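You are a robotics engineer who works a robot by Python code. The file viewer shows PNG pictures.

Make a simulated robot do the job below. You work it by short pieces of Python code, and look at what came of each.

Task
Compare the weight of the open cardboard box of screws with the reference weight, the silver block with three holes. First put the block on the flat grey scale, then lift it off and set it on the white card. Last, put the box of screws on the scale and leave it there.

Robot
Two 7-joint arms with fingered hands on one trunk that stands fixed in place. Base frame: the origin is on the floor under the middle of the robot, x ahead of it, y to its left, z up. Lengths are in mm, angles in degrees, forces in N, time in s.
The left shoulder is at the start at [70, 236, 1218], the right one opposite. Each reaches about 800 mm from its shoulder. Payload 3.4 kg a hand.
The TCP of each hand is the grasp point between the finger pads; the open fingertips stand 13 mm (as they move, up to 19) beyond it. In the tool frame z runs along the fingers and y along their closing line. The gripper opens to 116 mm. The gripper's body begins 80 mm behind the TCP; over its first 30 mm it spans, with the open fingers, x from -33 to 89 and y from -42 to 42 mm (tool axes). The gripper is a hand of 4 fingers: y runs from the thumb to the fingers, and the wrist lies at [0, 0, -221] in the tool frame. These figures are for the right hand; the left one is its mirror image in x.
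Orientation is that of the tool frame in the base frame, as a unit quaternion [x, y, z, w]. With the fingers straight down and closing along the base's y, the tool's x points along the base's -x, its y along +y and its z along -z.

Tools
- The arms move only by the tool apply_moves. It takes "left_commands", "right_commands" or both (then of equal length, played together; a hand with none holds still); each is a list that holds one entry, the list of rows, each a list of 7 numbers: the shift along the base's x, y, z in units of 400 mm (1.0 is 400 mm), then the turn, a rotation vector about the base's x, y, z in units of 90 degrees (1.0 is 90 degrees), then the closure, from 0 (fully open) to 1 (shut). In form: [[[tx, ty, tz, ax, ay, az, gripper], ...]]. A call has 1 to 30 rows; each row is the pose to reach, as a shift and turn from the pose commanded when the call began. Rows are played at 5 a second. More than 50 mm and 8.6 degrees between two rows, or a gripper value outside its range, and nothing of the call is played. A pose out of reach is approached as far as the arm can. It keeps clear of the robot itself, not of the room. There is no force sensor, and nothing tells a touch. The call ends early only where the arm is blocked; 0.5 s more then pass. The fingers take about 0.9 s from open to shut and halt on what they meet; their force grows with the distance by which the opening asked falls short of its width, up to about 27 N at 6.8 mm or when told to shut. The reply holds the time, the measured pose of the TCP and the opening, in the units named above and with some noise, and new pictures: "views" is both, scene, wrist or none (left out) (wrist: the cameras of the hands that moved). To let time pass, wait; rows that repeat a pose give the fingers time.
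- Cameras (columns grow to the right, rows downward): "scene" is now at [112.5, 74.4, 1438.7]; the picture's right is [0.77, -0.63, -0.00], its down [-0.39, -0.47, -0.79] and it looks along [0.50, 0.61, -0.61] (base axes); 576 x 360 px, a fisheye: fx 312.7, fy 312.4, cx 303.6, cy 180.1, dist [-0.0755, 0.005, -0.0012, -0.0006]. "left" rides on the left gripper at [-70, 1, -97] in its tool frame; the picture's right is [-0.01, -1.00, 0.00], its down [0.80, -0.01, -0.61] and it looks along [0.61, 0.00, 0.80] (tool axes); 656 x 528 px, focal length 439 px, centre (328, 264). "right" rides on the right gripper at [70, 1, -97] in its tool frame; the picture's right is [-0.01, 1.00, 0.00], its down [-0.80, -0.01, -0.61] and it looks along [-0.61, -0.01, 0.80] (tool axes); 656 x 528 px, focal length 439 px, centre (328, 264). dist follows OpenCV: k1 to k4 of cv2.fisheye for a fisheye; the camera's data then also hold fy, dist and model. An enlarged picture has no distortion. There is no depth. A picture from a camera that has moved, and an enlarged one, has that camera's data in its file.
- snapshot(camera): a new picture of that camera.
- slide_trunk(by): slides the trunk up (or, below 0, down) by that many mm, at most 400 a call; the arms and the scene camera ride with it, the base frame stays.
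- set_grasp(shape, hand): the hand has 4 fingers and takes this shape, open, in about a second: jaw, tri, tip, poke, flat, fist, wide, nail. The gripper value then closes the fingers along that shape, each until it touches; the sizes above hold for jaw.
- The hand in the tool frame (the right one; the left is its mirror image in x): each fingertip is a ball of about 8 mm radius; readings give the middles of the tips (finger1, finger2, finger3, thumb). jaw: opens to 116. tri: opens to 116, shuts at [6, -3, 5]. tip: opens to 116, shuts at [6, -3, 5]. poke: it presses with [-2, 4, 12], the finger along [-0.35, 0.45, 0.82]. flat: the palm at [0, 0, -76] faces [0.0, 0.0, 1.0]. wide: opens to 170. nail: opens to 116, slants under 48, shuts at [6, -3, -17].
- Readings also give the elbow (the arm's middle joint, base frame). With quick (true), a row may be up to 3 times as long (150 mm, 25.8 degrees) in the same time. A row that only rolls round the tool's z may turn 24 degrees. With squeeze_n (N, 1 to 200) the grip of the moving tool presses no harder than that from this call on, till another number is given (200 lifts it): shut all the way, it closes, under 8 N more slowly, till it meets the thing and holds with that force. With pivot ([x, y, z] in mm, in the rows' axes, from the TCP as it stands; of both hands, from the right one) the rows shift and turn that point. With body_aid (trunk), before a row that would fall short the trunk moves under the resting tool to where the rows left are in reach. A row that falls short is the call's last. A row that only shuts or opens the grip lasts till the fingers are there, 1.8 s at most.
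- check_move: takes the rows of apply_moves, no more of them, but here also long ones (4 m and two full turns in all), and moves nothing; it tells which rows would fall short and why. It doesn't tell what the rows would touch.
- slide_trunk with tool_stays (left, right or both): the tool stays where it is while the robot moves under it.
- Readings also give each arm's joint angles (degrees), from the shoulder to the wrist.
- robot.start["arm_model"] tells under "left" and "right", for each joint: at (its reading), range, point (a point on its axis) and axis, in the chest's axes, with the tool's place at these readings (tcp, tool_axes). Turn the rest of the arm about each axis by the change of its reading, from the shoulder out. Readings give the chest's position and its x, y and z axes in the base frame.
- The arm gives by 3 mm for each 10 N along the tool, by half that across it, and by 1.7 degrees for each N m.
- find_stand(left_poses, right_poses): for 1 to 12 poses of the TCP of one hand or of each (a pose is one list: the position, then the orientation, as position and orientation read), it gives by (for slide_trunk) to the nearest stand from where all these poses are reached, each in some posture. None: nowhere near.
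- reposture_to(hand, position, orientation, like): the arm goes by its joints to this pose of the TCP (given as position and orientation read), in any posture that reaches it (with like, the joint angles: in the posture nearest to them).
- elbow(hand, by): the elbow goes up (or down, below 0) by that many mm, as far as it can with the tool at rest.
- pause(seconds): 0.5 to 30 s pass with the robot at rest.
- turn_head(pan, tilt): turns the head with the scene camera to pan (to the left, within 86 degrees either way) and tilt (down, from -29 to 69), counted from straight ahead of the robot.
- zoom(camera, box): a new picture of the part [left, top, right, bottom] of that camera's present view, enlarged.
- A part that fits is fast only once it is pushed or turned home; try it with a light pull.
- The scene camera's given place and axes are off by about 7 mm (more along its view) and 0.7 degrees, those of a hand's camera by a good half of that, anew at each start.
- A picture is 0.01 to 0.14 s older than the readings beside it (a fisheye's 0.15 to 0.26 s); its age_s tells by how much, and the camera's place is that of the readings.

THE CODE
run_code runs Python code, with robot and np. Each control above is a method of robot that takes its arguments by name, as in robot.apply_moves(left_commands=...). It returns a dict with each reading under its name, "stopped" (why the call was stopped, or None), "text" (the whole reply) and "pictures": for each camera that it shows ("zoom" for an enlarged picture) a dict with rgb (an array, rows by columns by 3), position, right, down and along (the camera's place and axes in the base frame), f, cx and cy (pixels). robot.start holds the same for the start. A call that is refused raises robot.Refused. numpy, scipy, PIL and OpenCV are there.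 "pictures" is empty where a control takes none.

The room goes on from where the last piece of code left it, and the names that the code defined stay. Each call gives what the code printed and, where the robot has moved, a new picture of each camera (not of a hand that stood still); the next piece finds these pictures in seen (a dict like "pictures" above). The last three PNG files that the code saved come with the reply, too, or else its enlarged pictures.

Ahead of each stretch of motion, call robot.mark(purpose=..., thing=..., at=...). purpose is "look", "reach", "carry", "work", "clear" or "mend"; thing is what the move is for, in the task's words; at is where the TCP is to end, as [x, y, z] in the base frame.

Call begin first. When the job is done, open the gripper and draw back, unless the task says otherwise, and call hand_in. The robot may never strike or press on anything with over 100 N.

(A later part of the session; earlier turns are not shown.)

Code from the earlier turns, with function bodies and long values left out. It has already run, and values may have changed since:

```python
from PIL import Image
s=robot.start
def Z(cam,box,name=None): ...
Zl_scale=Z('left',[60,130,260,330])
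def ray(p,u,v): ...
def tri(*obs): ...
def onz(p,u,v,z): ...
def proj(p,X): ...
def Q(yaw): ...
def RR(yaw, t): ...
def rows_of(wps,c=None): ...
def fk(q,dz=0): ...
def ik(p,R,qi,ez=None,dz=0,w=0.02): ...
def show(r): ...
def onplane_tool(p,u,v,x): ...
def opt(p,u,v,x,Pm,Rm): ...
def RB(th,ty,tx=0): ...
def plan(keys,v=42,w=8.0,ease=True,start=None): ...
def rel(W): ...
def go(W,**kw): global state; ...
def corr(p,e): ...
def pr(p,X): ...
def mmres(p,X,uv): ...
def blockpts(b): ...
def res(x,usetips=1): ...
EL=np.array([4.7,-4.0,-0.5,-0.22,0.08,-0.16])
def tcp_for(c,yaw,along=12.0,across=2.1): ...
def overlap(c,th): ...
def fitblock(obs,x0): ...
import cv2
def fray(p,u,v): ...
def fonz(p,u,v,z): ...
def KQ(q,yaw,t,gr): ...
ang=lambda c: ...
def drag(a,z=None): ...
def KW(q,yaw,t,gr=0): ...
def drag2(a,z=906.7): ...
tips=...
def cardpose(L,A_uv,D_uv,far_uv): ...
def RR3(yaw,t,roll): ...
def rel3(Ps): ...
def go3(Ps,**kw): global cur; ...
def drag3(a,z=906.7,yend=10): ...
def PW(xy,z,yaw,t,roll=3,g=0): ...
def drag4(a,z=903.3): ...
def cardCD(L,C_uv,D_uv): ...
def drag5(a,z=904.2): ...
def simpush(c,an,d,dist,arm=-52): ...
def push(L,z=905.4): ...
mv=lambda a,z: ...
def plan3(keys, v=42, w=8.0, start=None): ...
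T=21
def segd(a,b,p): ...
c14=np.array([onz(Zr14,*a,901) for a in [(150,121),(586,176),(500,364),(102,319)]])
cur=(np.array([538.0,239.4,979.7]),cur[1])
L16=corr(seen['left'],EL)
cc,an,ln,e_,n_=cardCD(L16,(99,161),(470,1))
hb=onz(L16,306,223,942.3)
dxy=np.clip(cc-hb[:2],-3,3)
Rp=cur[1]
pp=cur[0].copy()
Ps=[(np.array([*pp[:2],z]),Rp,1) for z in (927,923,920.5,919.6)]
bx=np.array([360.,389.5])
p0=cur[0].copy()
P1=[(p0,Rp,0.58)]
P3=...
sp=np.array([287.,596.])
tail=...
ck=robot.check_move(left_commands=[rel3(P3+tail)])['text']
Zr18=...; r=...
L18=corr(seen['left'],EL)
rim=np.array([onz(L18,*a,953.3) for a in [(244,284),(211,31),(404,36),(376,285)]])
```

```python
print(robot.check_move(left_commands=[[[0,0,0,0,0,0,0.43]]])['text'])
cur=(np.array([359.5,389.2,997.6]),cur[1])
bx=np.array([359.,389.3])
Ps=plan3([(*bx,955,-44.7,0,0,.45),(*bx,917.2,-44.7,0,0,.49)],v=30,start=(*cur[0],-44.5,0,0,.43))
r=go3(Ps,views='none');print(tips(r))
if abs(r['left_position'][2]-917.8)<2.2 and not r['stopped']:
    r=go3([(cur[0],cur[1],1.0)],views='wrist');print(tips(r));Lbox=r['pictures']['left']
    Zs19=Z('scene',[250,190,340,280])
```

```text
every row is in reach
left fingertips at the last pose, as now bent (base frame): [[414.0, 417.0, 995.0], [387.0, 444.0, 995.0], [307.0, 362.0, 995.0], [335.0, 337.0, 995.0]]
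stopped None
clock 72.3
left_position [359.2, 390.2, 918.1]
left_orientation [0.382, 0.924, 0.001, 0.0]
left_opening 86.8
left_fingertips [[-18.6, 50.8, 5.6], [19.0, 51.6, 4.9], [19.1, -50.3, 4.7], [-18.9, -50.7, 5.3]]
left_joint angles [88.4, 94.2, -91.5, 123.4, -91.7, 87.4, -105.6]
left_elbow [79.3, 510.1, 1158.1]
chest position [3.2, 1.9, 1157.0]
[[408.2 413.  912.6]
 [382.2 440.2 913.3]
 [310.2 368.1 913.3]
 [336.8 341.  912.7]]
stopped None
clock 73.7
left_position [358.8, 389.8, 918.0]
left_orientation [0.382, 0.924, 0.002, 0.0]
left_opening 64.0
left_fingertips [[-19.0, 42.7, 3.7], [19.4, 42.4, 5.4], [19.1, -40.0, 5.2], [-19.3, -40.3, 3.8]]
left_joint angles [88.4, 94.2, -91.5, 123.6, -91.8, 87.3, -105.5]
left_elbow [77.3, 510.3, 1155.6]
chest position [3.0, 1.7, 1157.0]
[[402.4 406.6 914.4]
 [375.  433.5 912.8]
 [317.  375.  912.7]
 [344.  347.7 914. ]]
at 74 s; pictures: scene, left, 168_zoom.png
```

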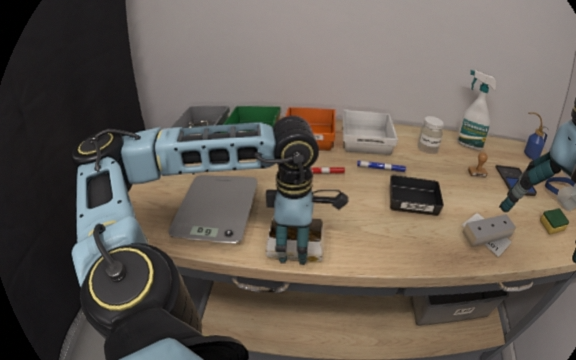

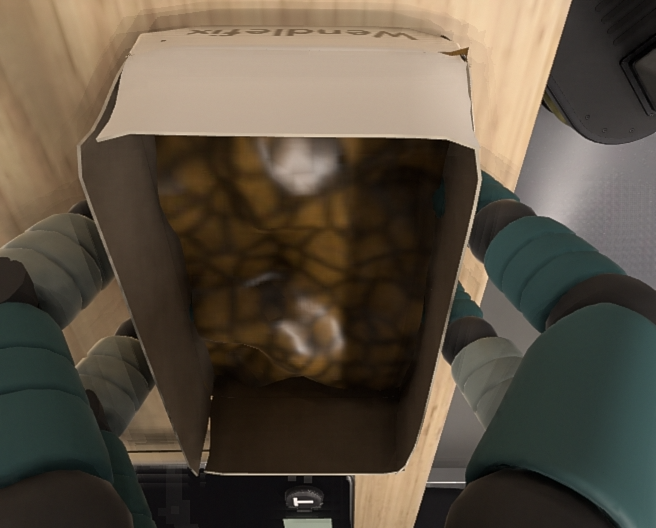

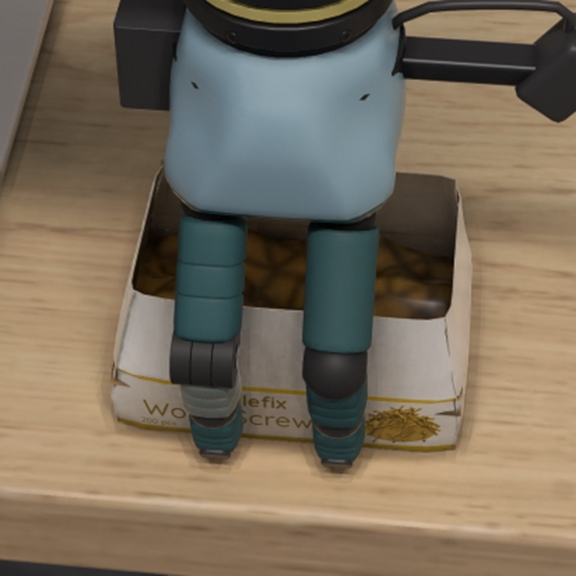

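```python
sp=np.array([283.,592.])
robot.mark(purpose='carry',thing='box of screws',at=[283,592,936])
p0=cur[0].copy();Rg=cur[1]
r=go3([(p0+d_,Rg,1) for d_ in ([0,0,5],[0,0,17],[0,2,32],[-1,6,43],[-2,9,47])],views='wrist');print(tips(r))
Image.fromarray(np.hstack([Lbox['rgb'],r['pictures']['left']['rgb']])).save('lift2.png')
```

```text
stopped None
clock 75.1
left_position [358.7, 399.2, 968.1]
left_orientation [0.381, 0.925, 0.0, 0.0]
left_opening 64.1
left_fingertips [[-19.0, 42.7, 3.7], [19.4, 42.4, 5.4], [18.4, -38.9, 4.9], [-19.0, -38.8, 3.8]]
left_joint angles [91.9, 95.2, -85.2, 122.5, -86.7, 95.6, -107.4]
left_elbow [72.2, 511.0, 1160.3]
chest position [3.5, 2.3, 1157.4]
[[402.3 416.1 964.4]
 [374.8 443.  962.7]
 [318.2 384.5 963.2]
 [344.9 358.3 964.3]]
at 75 s; pictures: scene, left, lift2.png
```

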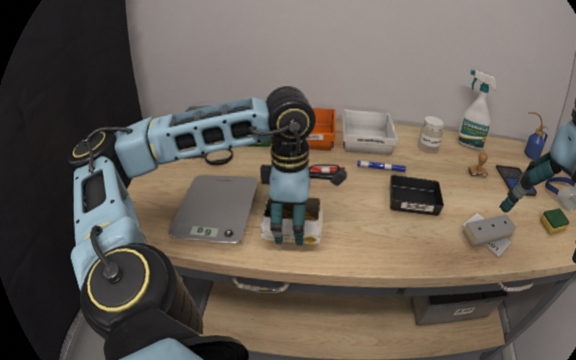

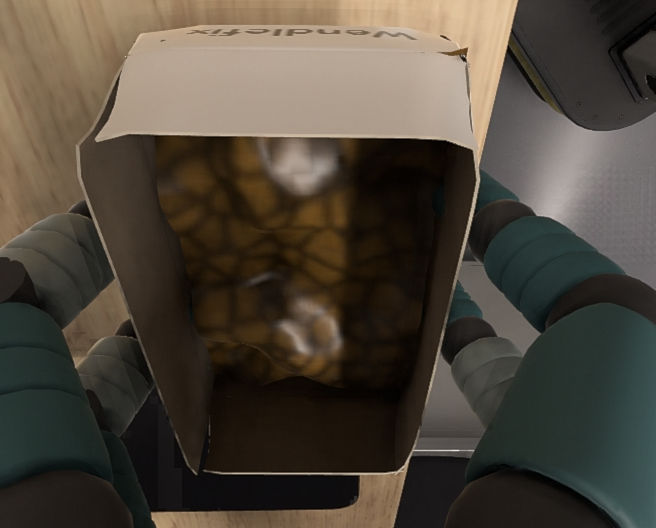

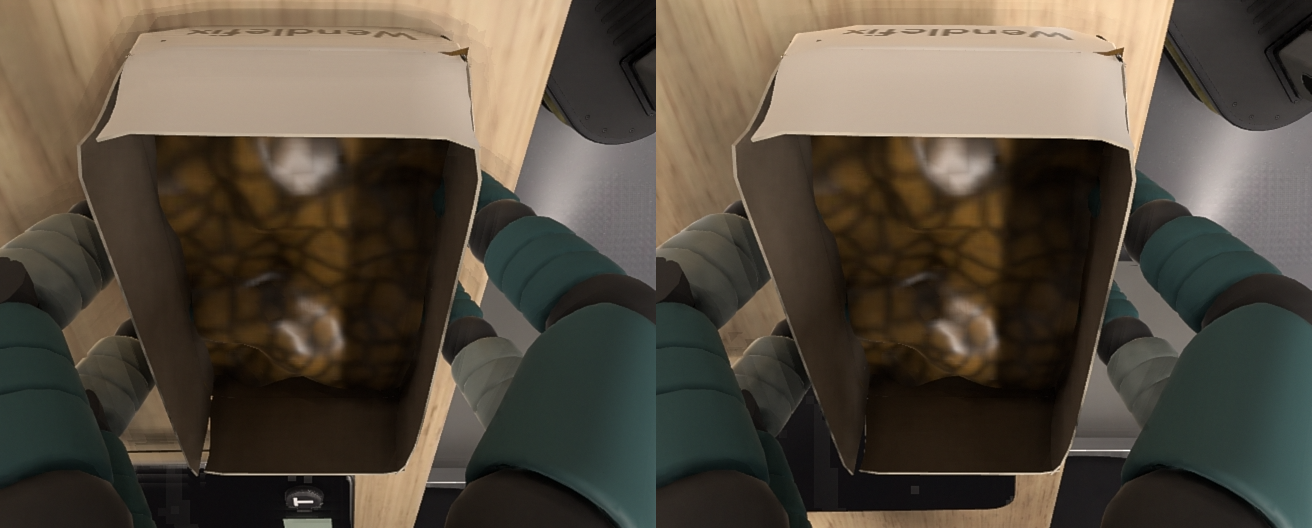

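```python
Ps=plan3([(325,485,970,-44,0,0,1),(sp[0]+4,sp[1]-10,962,-43.1,0,0,1),(*sp,941,-43,0,0,1)],v=34,start=(*cur[0],-44.7,0,0,1))
ck=robot.check_move(left_commands=[rel3(Ps+[(np.array([*sp,932]),RR3(-43,0,0),1)])])['text'];print(len(Ps),ck)
if 'every row' in ck:
    r=go3(Ps,views='none');print(tips(r))
    dz=r['left_position'][2]-936.0
    print('left to go',dz)
    if 2<dz<14:
        p0=cur[0].copy()
        r=go3([(p0-[0,0,dz*a],cur[1],1) for a in (.5,.85,1.05,1.1)],views='wrist');print(tips(r))
    Zs20=Z('scene',[160,160,270,270])
```

```text
9 every row is in reach
left fingertips at the last pose, as now bent (base frame): [[327.0, 610.0, 930.0], [299.0, 636.0, 929.0], [244.0, 577.0, 929.0], [272.0, 551.0, 930.0]]
stopped None
clock 78.1
left_position [284.3, 592.8, 943.7]
left_orientation [0.368, 0.93, 0.0, -0.002]
left_opening 63.9
left_fingertips [[-19.0, 42.7, 3.7], [19.4, 42.4, 5.4], [18.4, -38.9, 4.9], [-19.0, -38.8, 3.8]]
left_joint angles [95.1, 112.7, -91.6, 100.8, -91.7, 93.3, -145.0]
left_elbow [-7.2, 496.8, 1149.8]
chest position [1.0, 2.3, 1157.2]
[[327.4 610.9 939.9]
 [299.1 637.  938.3]
 [244.2 577.  938.9]
 [271.6 551.5 939.9]]
left to go 7.7000000000000455
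stopped None
clock 79.1
left_position [282.8, 592.9, 936.6]
left_orientation [0.368, 0.93, 0.002, -0.001]
left_opening 63.8
left_fingertips [[-19.0, 42.7, 3.7], [19.4, 42.4, 5.4], [18.4, -38.9, 4.9], [-19.0, -38.8, 3.8]]
left_joint angles [94.6, 113.0, -92.6, 101.3, -91.8, 91.7, -144.8]
left_elbow [-9.1, 499.0, 1151.6]
chest position [0.9, 1.8, 1157.3]
[[325.9 611.1 933. ]
 [297.7 637.1 931.4]
 [242.8 577.1 931.6]
 [270.1 551.6 932.6]]
at 79 s; pictures: scene, left, 175_zoom.png
```

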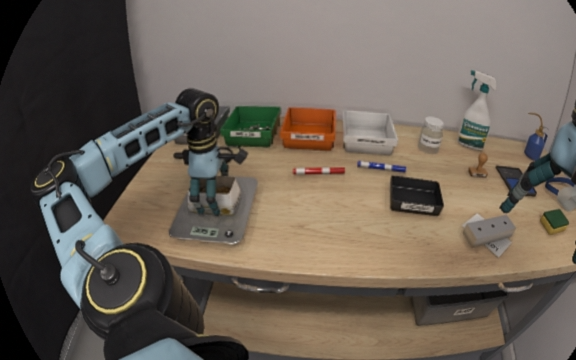

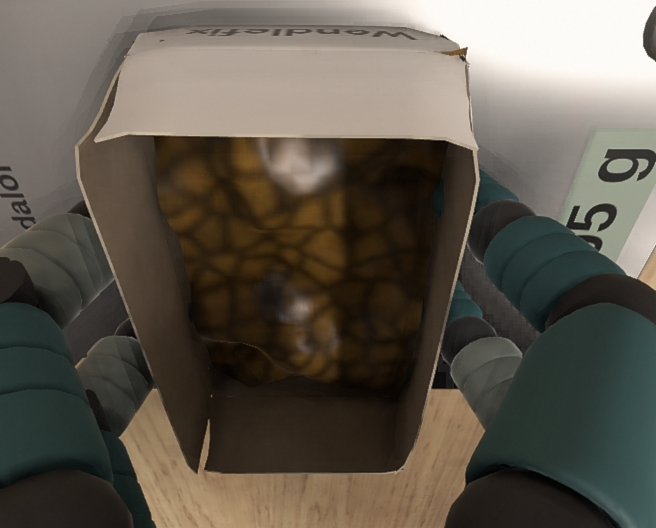

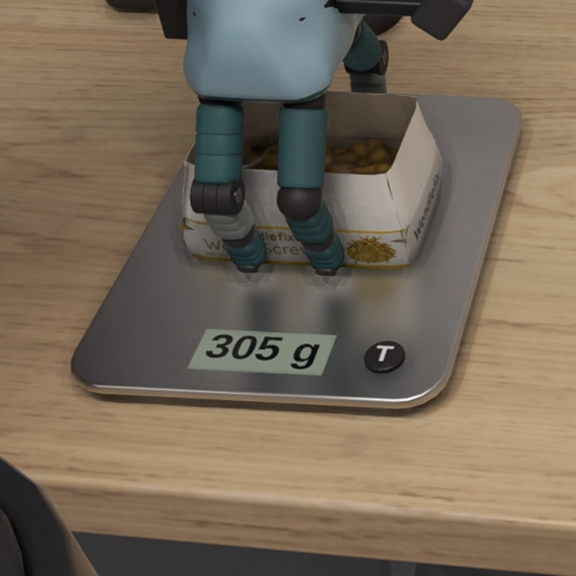

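```python
p0=cur[0].copy()
Ps=plan3([(p0[0],p0[1],p0[2]+55,-43,0,0,.38),(p0[0]+12,p0[1]-22,p0[2]+100,-43,0,0,.3),(p0[0]+40,p0[1]-60,p0[2]+118,-43,0,0,.3)],v=36,start=(*p0,-43,0,0,.42))
ck=robot.check_move(left_commands=[rel3(Ps)])['text'];print(len(Ps),ck)
if 'every row' in ck:
    robot.mark(purpose='clear',thing='box of screws',at=[float(v) for v in Ps[-1][0]])
    r=go3([(p0,cur[1],0.42)],views='none')
    r=go3(Ps,views='none')
    Zs21=Z('scene',[160,160,270,270])
    r=robot.pause(seconds=1.5)
    Zs22=Z('scene',[160,160,270,270]);Zs23=Z('scene',[445,190,535,280])
```

```text
7 every row is in reach
left fingertips at the last pose, as now bent (base frame): [[367.0, 550.0, 1049.0], [339.0, 576.0, 1048.0], [284.0, 517.0, 1048.0], [312.0, 491.0, 1049.0]]
stopped None
clock 80.4
left_position [282.9, 592.8, 935.9]
left_orientation [0.368, 0.93, 0.0, -0.001]
left_opening 96.9
left_fingertips [[-19.1, 56.6, 4.5], [19.5, 58.7, 3.9], [18.6, -57.8, 2.5], [-19.6, -57.4, 4.2]]
left_joint angles [94.4, 112.7, -92.8, 101.0, -91.8, 91.6, -144.9]
left_elbow [-10.6, 501.1, 1152.0]
chest position [2.8, 3.3, 1157.9]
stopped None
clock 82.4
left_position [324.1, 533.4, 1054.1]
left_orientation [0.368, 0.93, 0.001, -0.001]
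left_opening 115.8
left_fingertips [[-19.3, 66.7, 3.9], [18.8, 66.8, 3.8], [19.4, -67.4, 4.3], [-19.3, -67.3, 3.9]]
left_joint angles [98.0, 101.8, -75.3, 103.1, -86.7, 112.3, -131.5]
left_elbow [42.0, 510.2, 1160.5]
chest position [3.0, 3.2, 1157.4]
at 84 s; pictures: scene, left, 180_zoom.png, 182_zoom.png, 183_zoom.png
```

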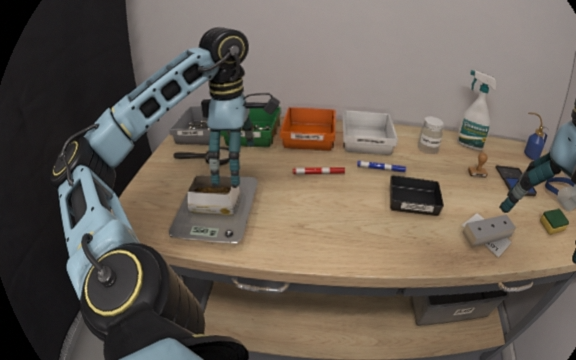

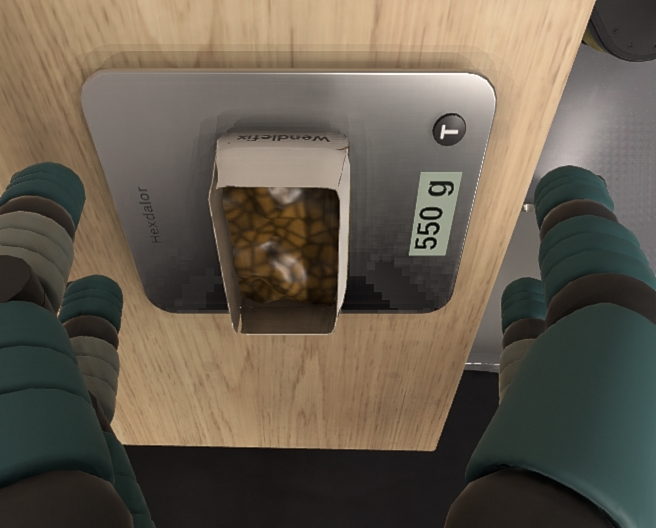

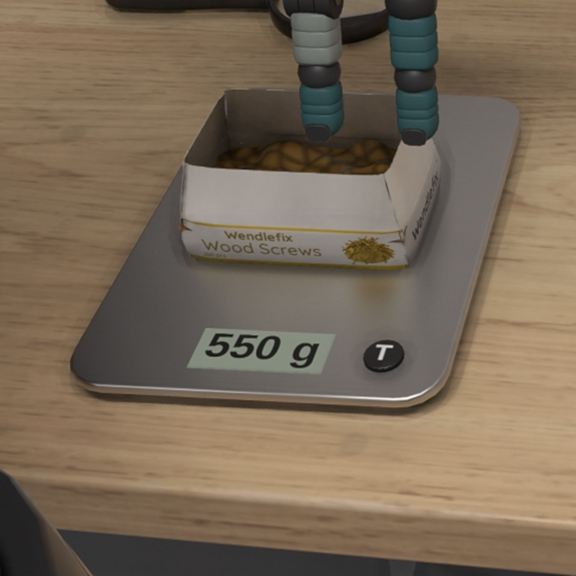

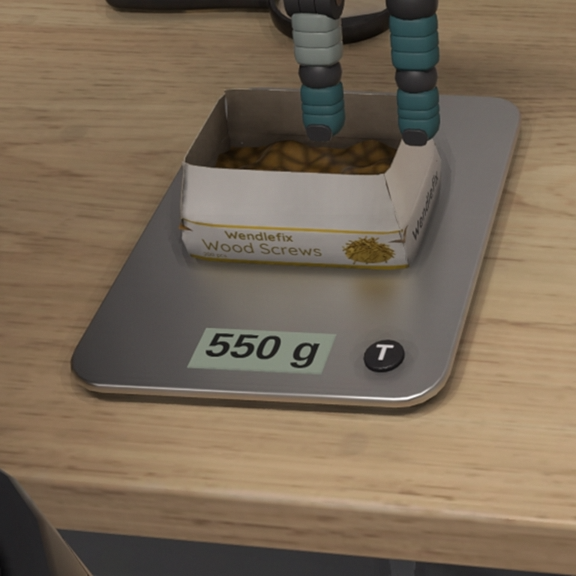

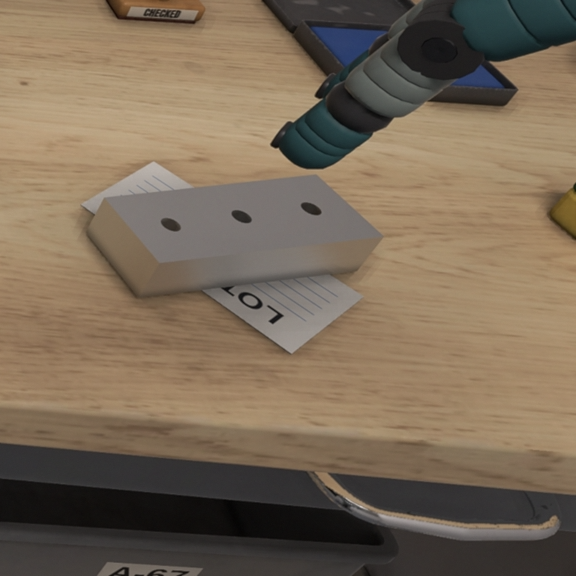

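```python
def topview(p,z=910):
    xs,ys=np.meshgrid(np.arange(-550,750,1.3),np.arange(1000,430,-1.3))
    a=np.radians(-45);X=np.stack([xs*np.cos(a)-ys*np.sin(a),xs*np.sin(a)+ys*np.cos(a),np.full_like(xs,z)],-1)-p['position']
    c=np.stack([X@p['right'],X@p['down'],X@p['along']],-1).reshape(-1,1,3)
    K=np.array([[p['f'],0,p['cx']],[0,p['fy'],p['cy']],[0,0,1]])
    uv=cv2.fisheye.distortPoints(c[...,:2]/c[...,2:],K,np.array(p['dist'],float)).reshape(*xs.shape,2).astype(np.float32)
    return cv2.remap(p['rgb'],uv[...,0],uv[...,1],cv2.INTER_CUBIC)
now=robot.snapshot(camera='scene')['pictures']['scene']
a,b=topview(s['pictures']['scene']),topview(now)
Image.fromarray(np.vstack([a,b])).save('final_cmp.png')
Zf=Z('right',[320,220,500,364]);Image.fromarray(Zf['rgb']).save('final_card.png')
print(onz(Zf,343,317,931),[onz(Zf,*p_,901) for p_ in [(150,121),(500,364)]])
```

```text
[716.3 107.6 931. ] [array([668.9,  53.1, 901. ]), array([764.9, 167.1, 901. ])]
at 84 s; pictures: final_cmp.png, final_card.png
```

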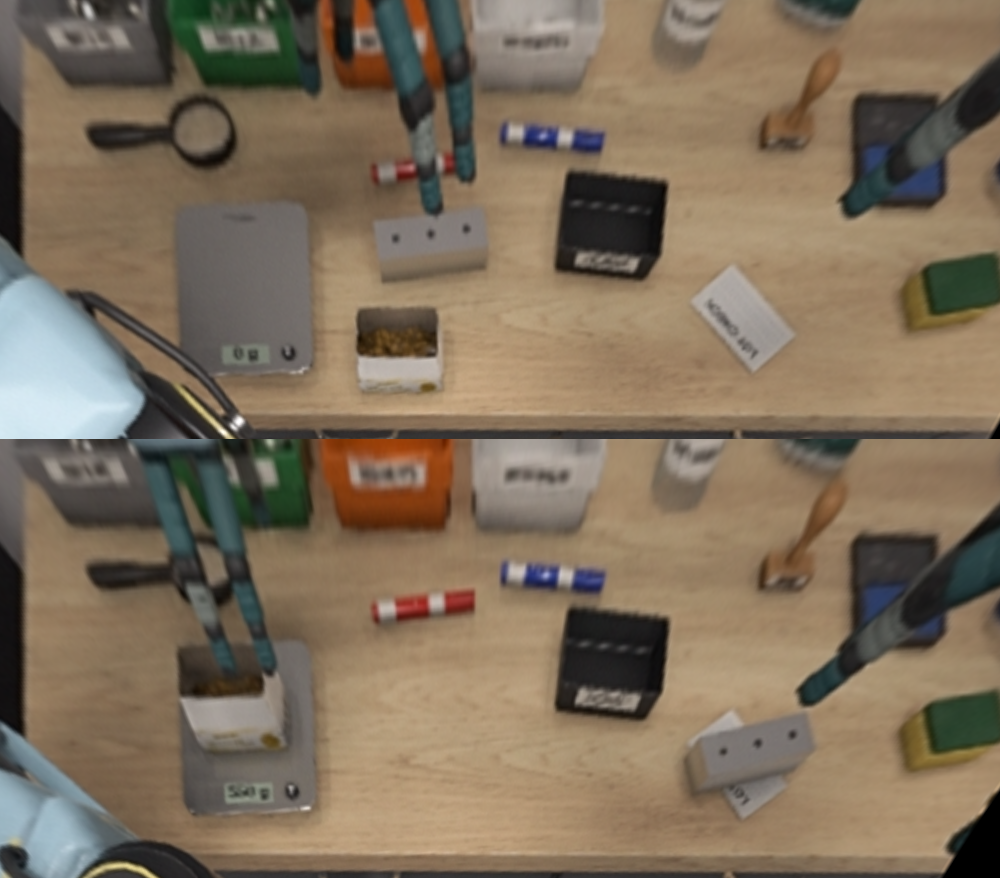

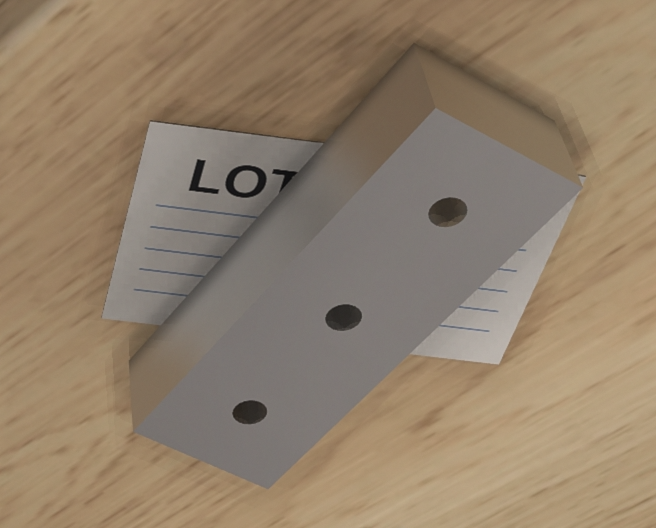

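Request:
hand_in()

```text
Handed in.
```

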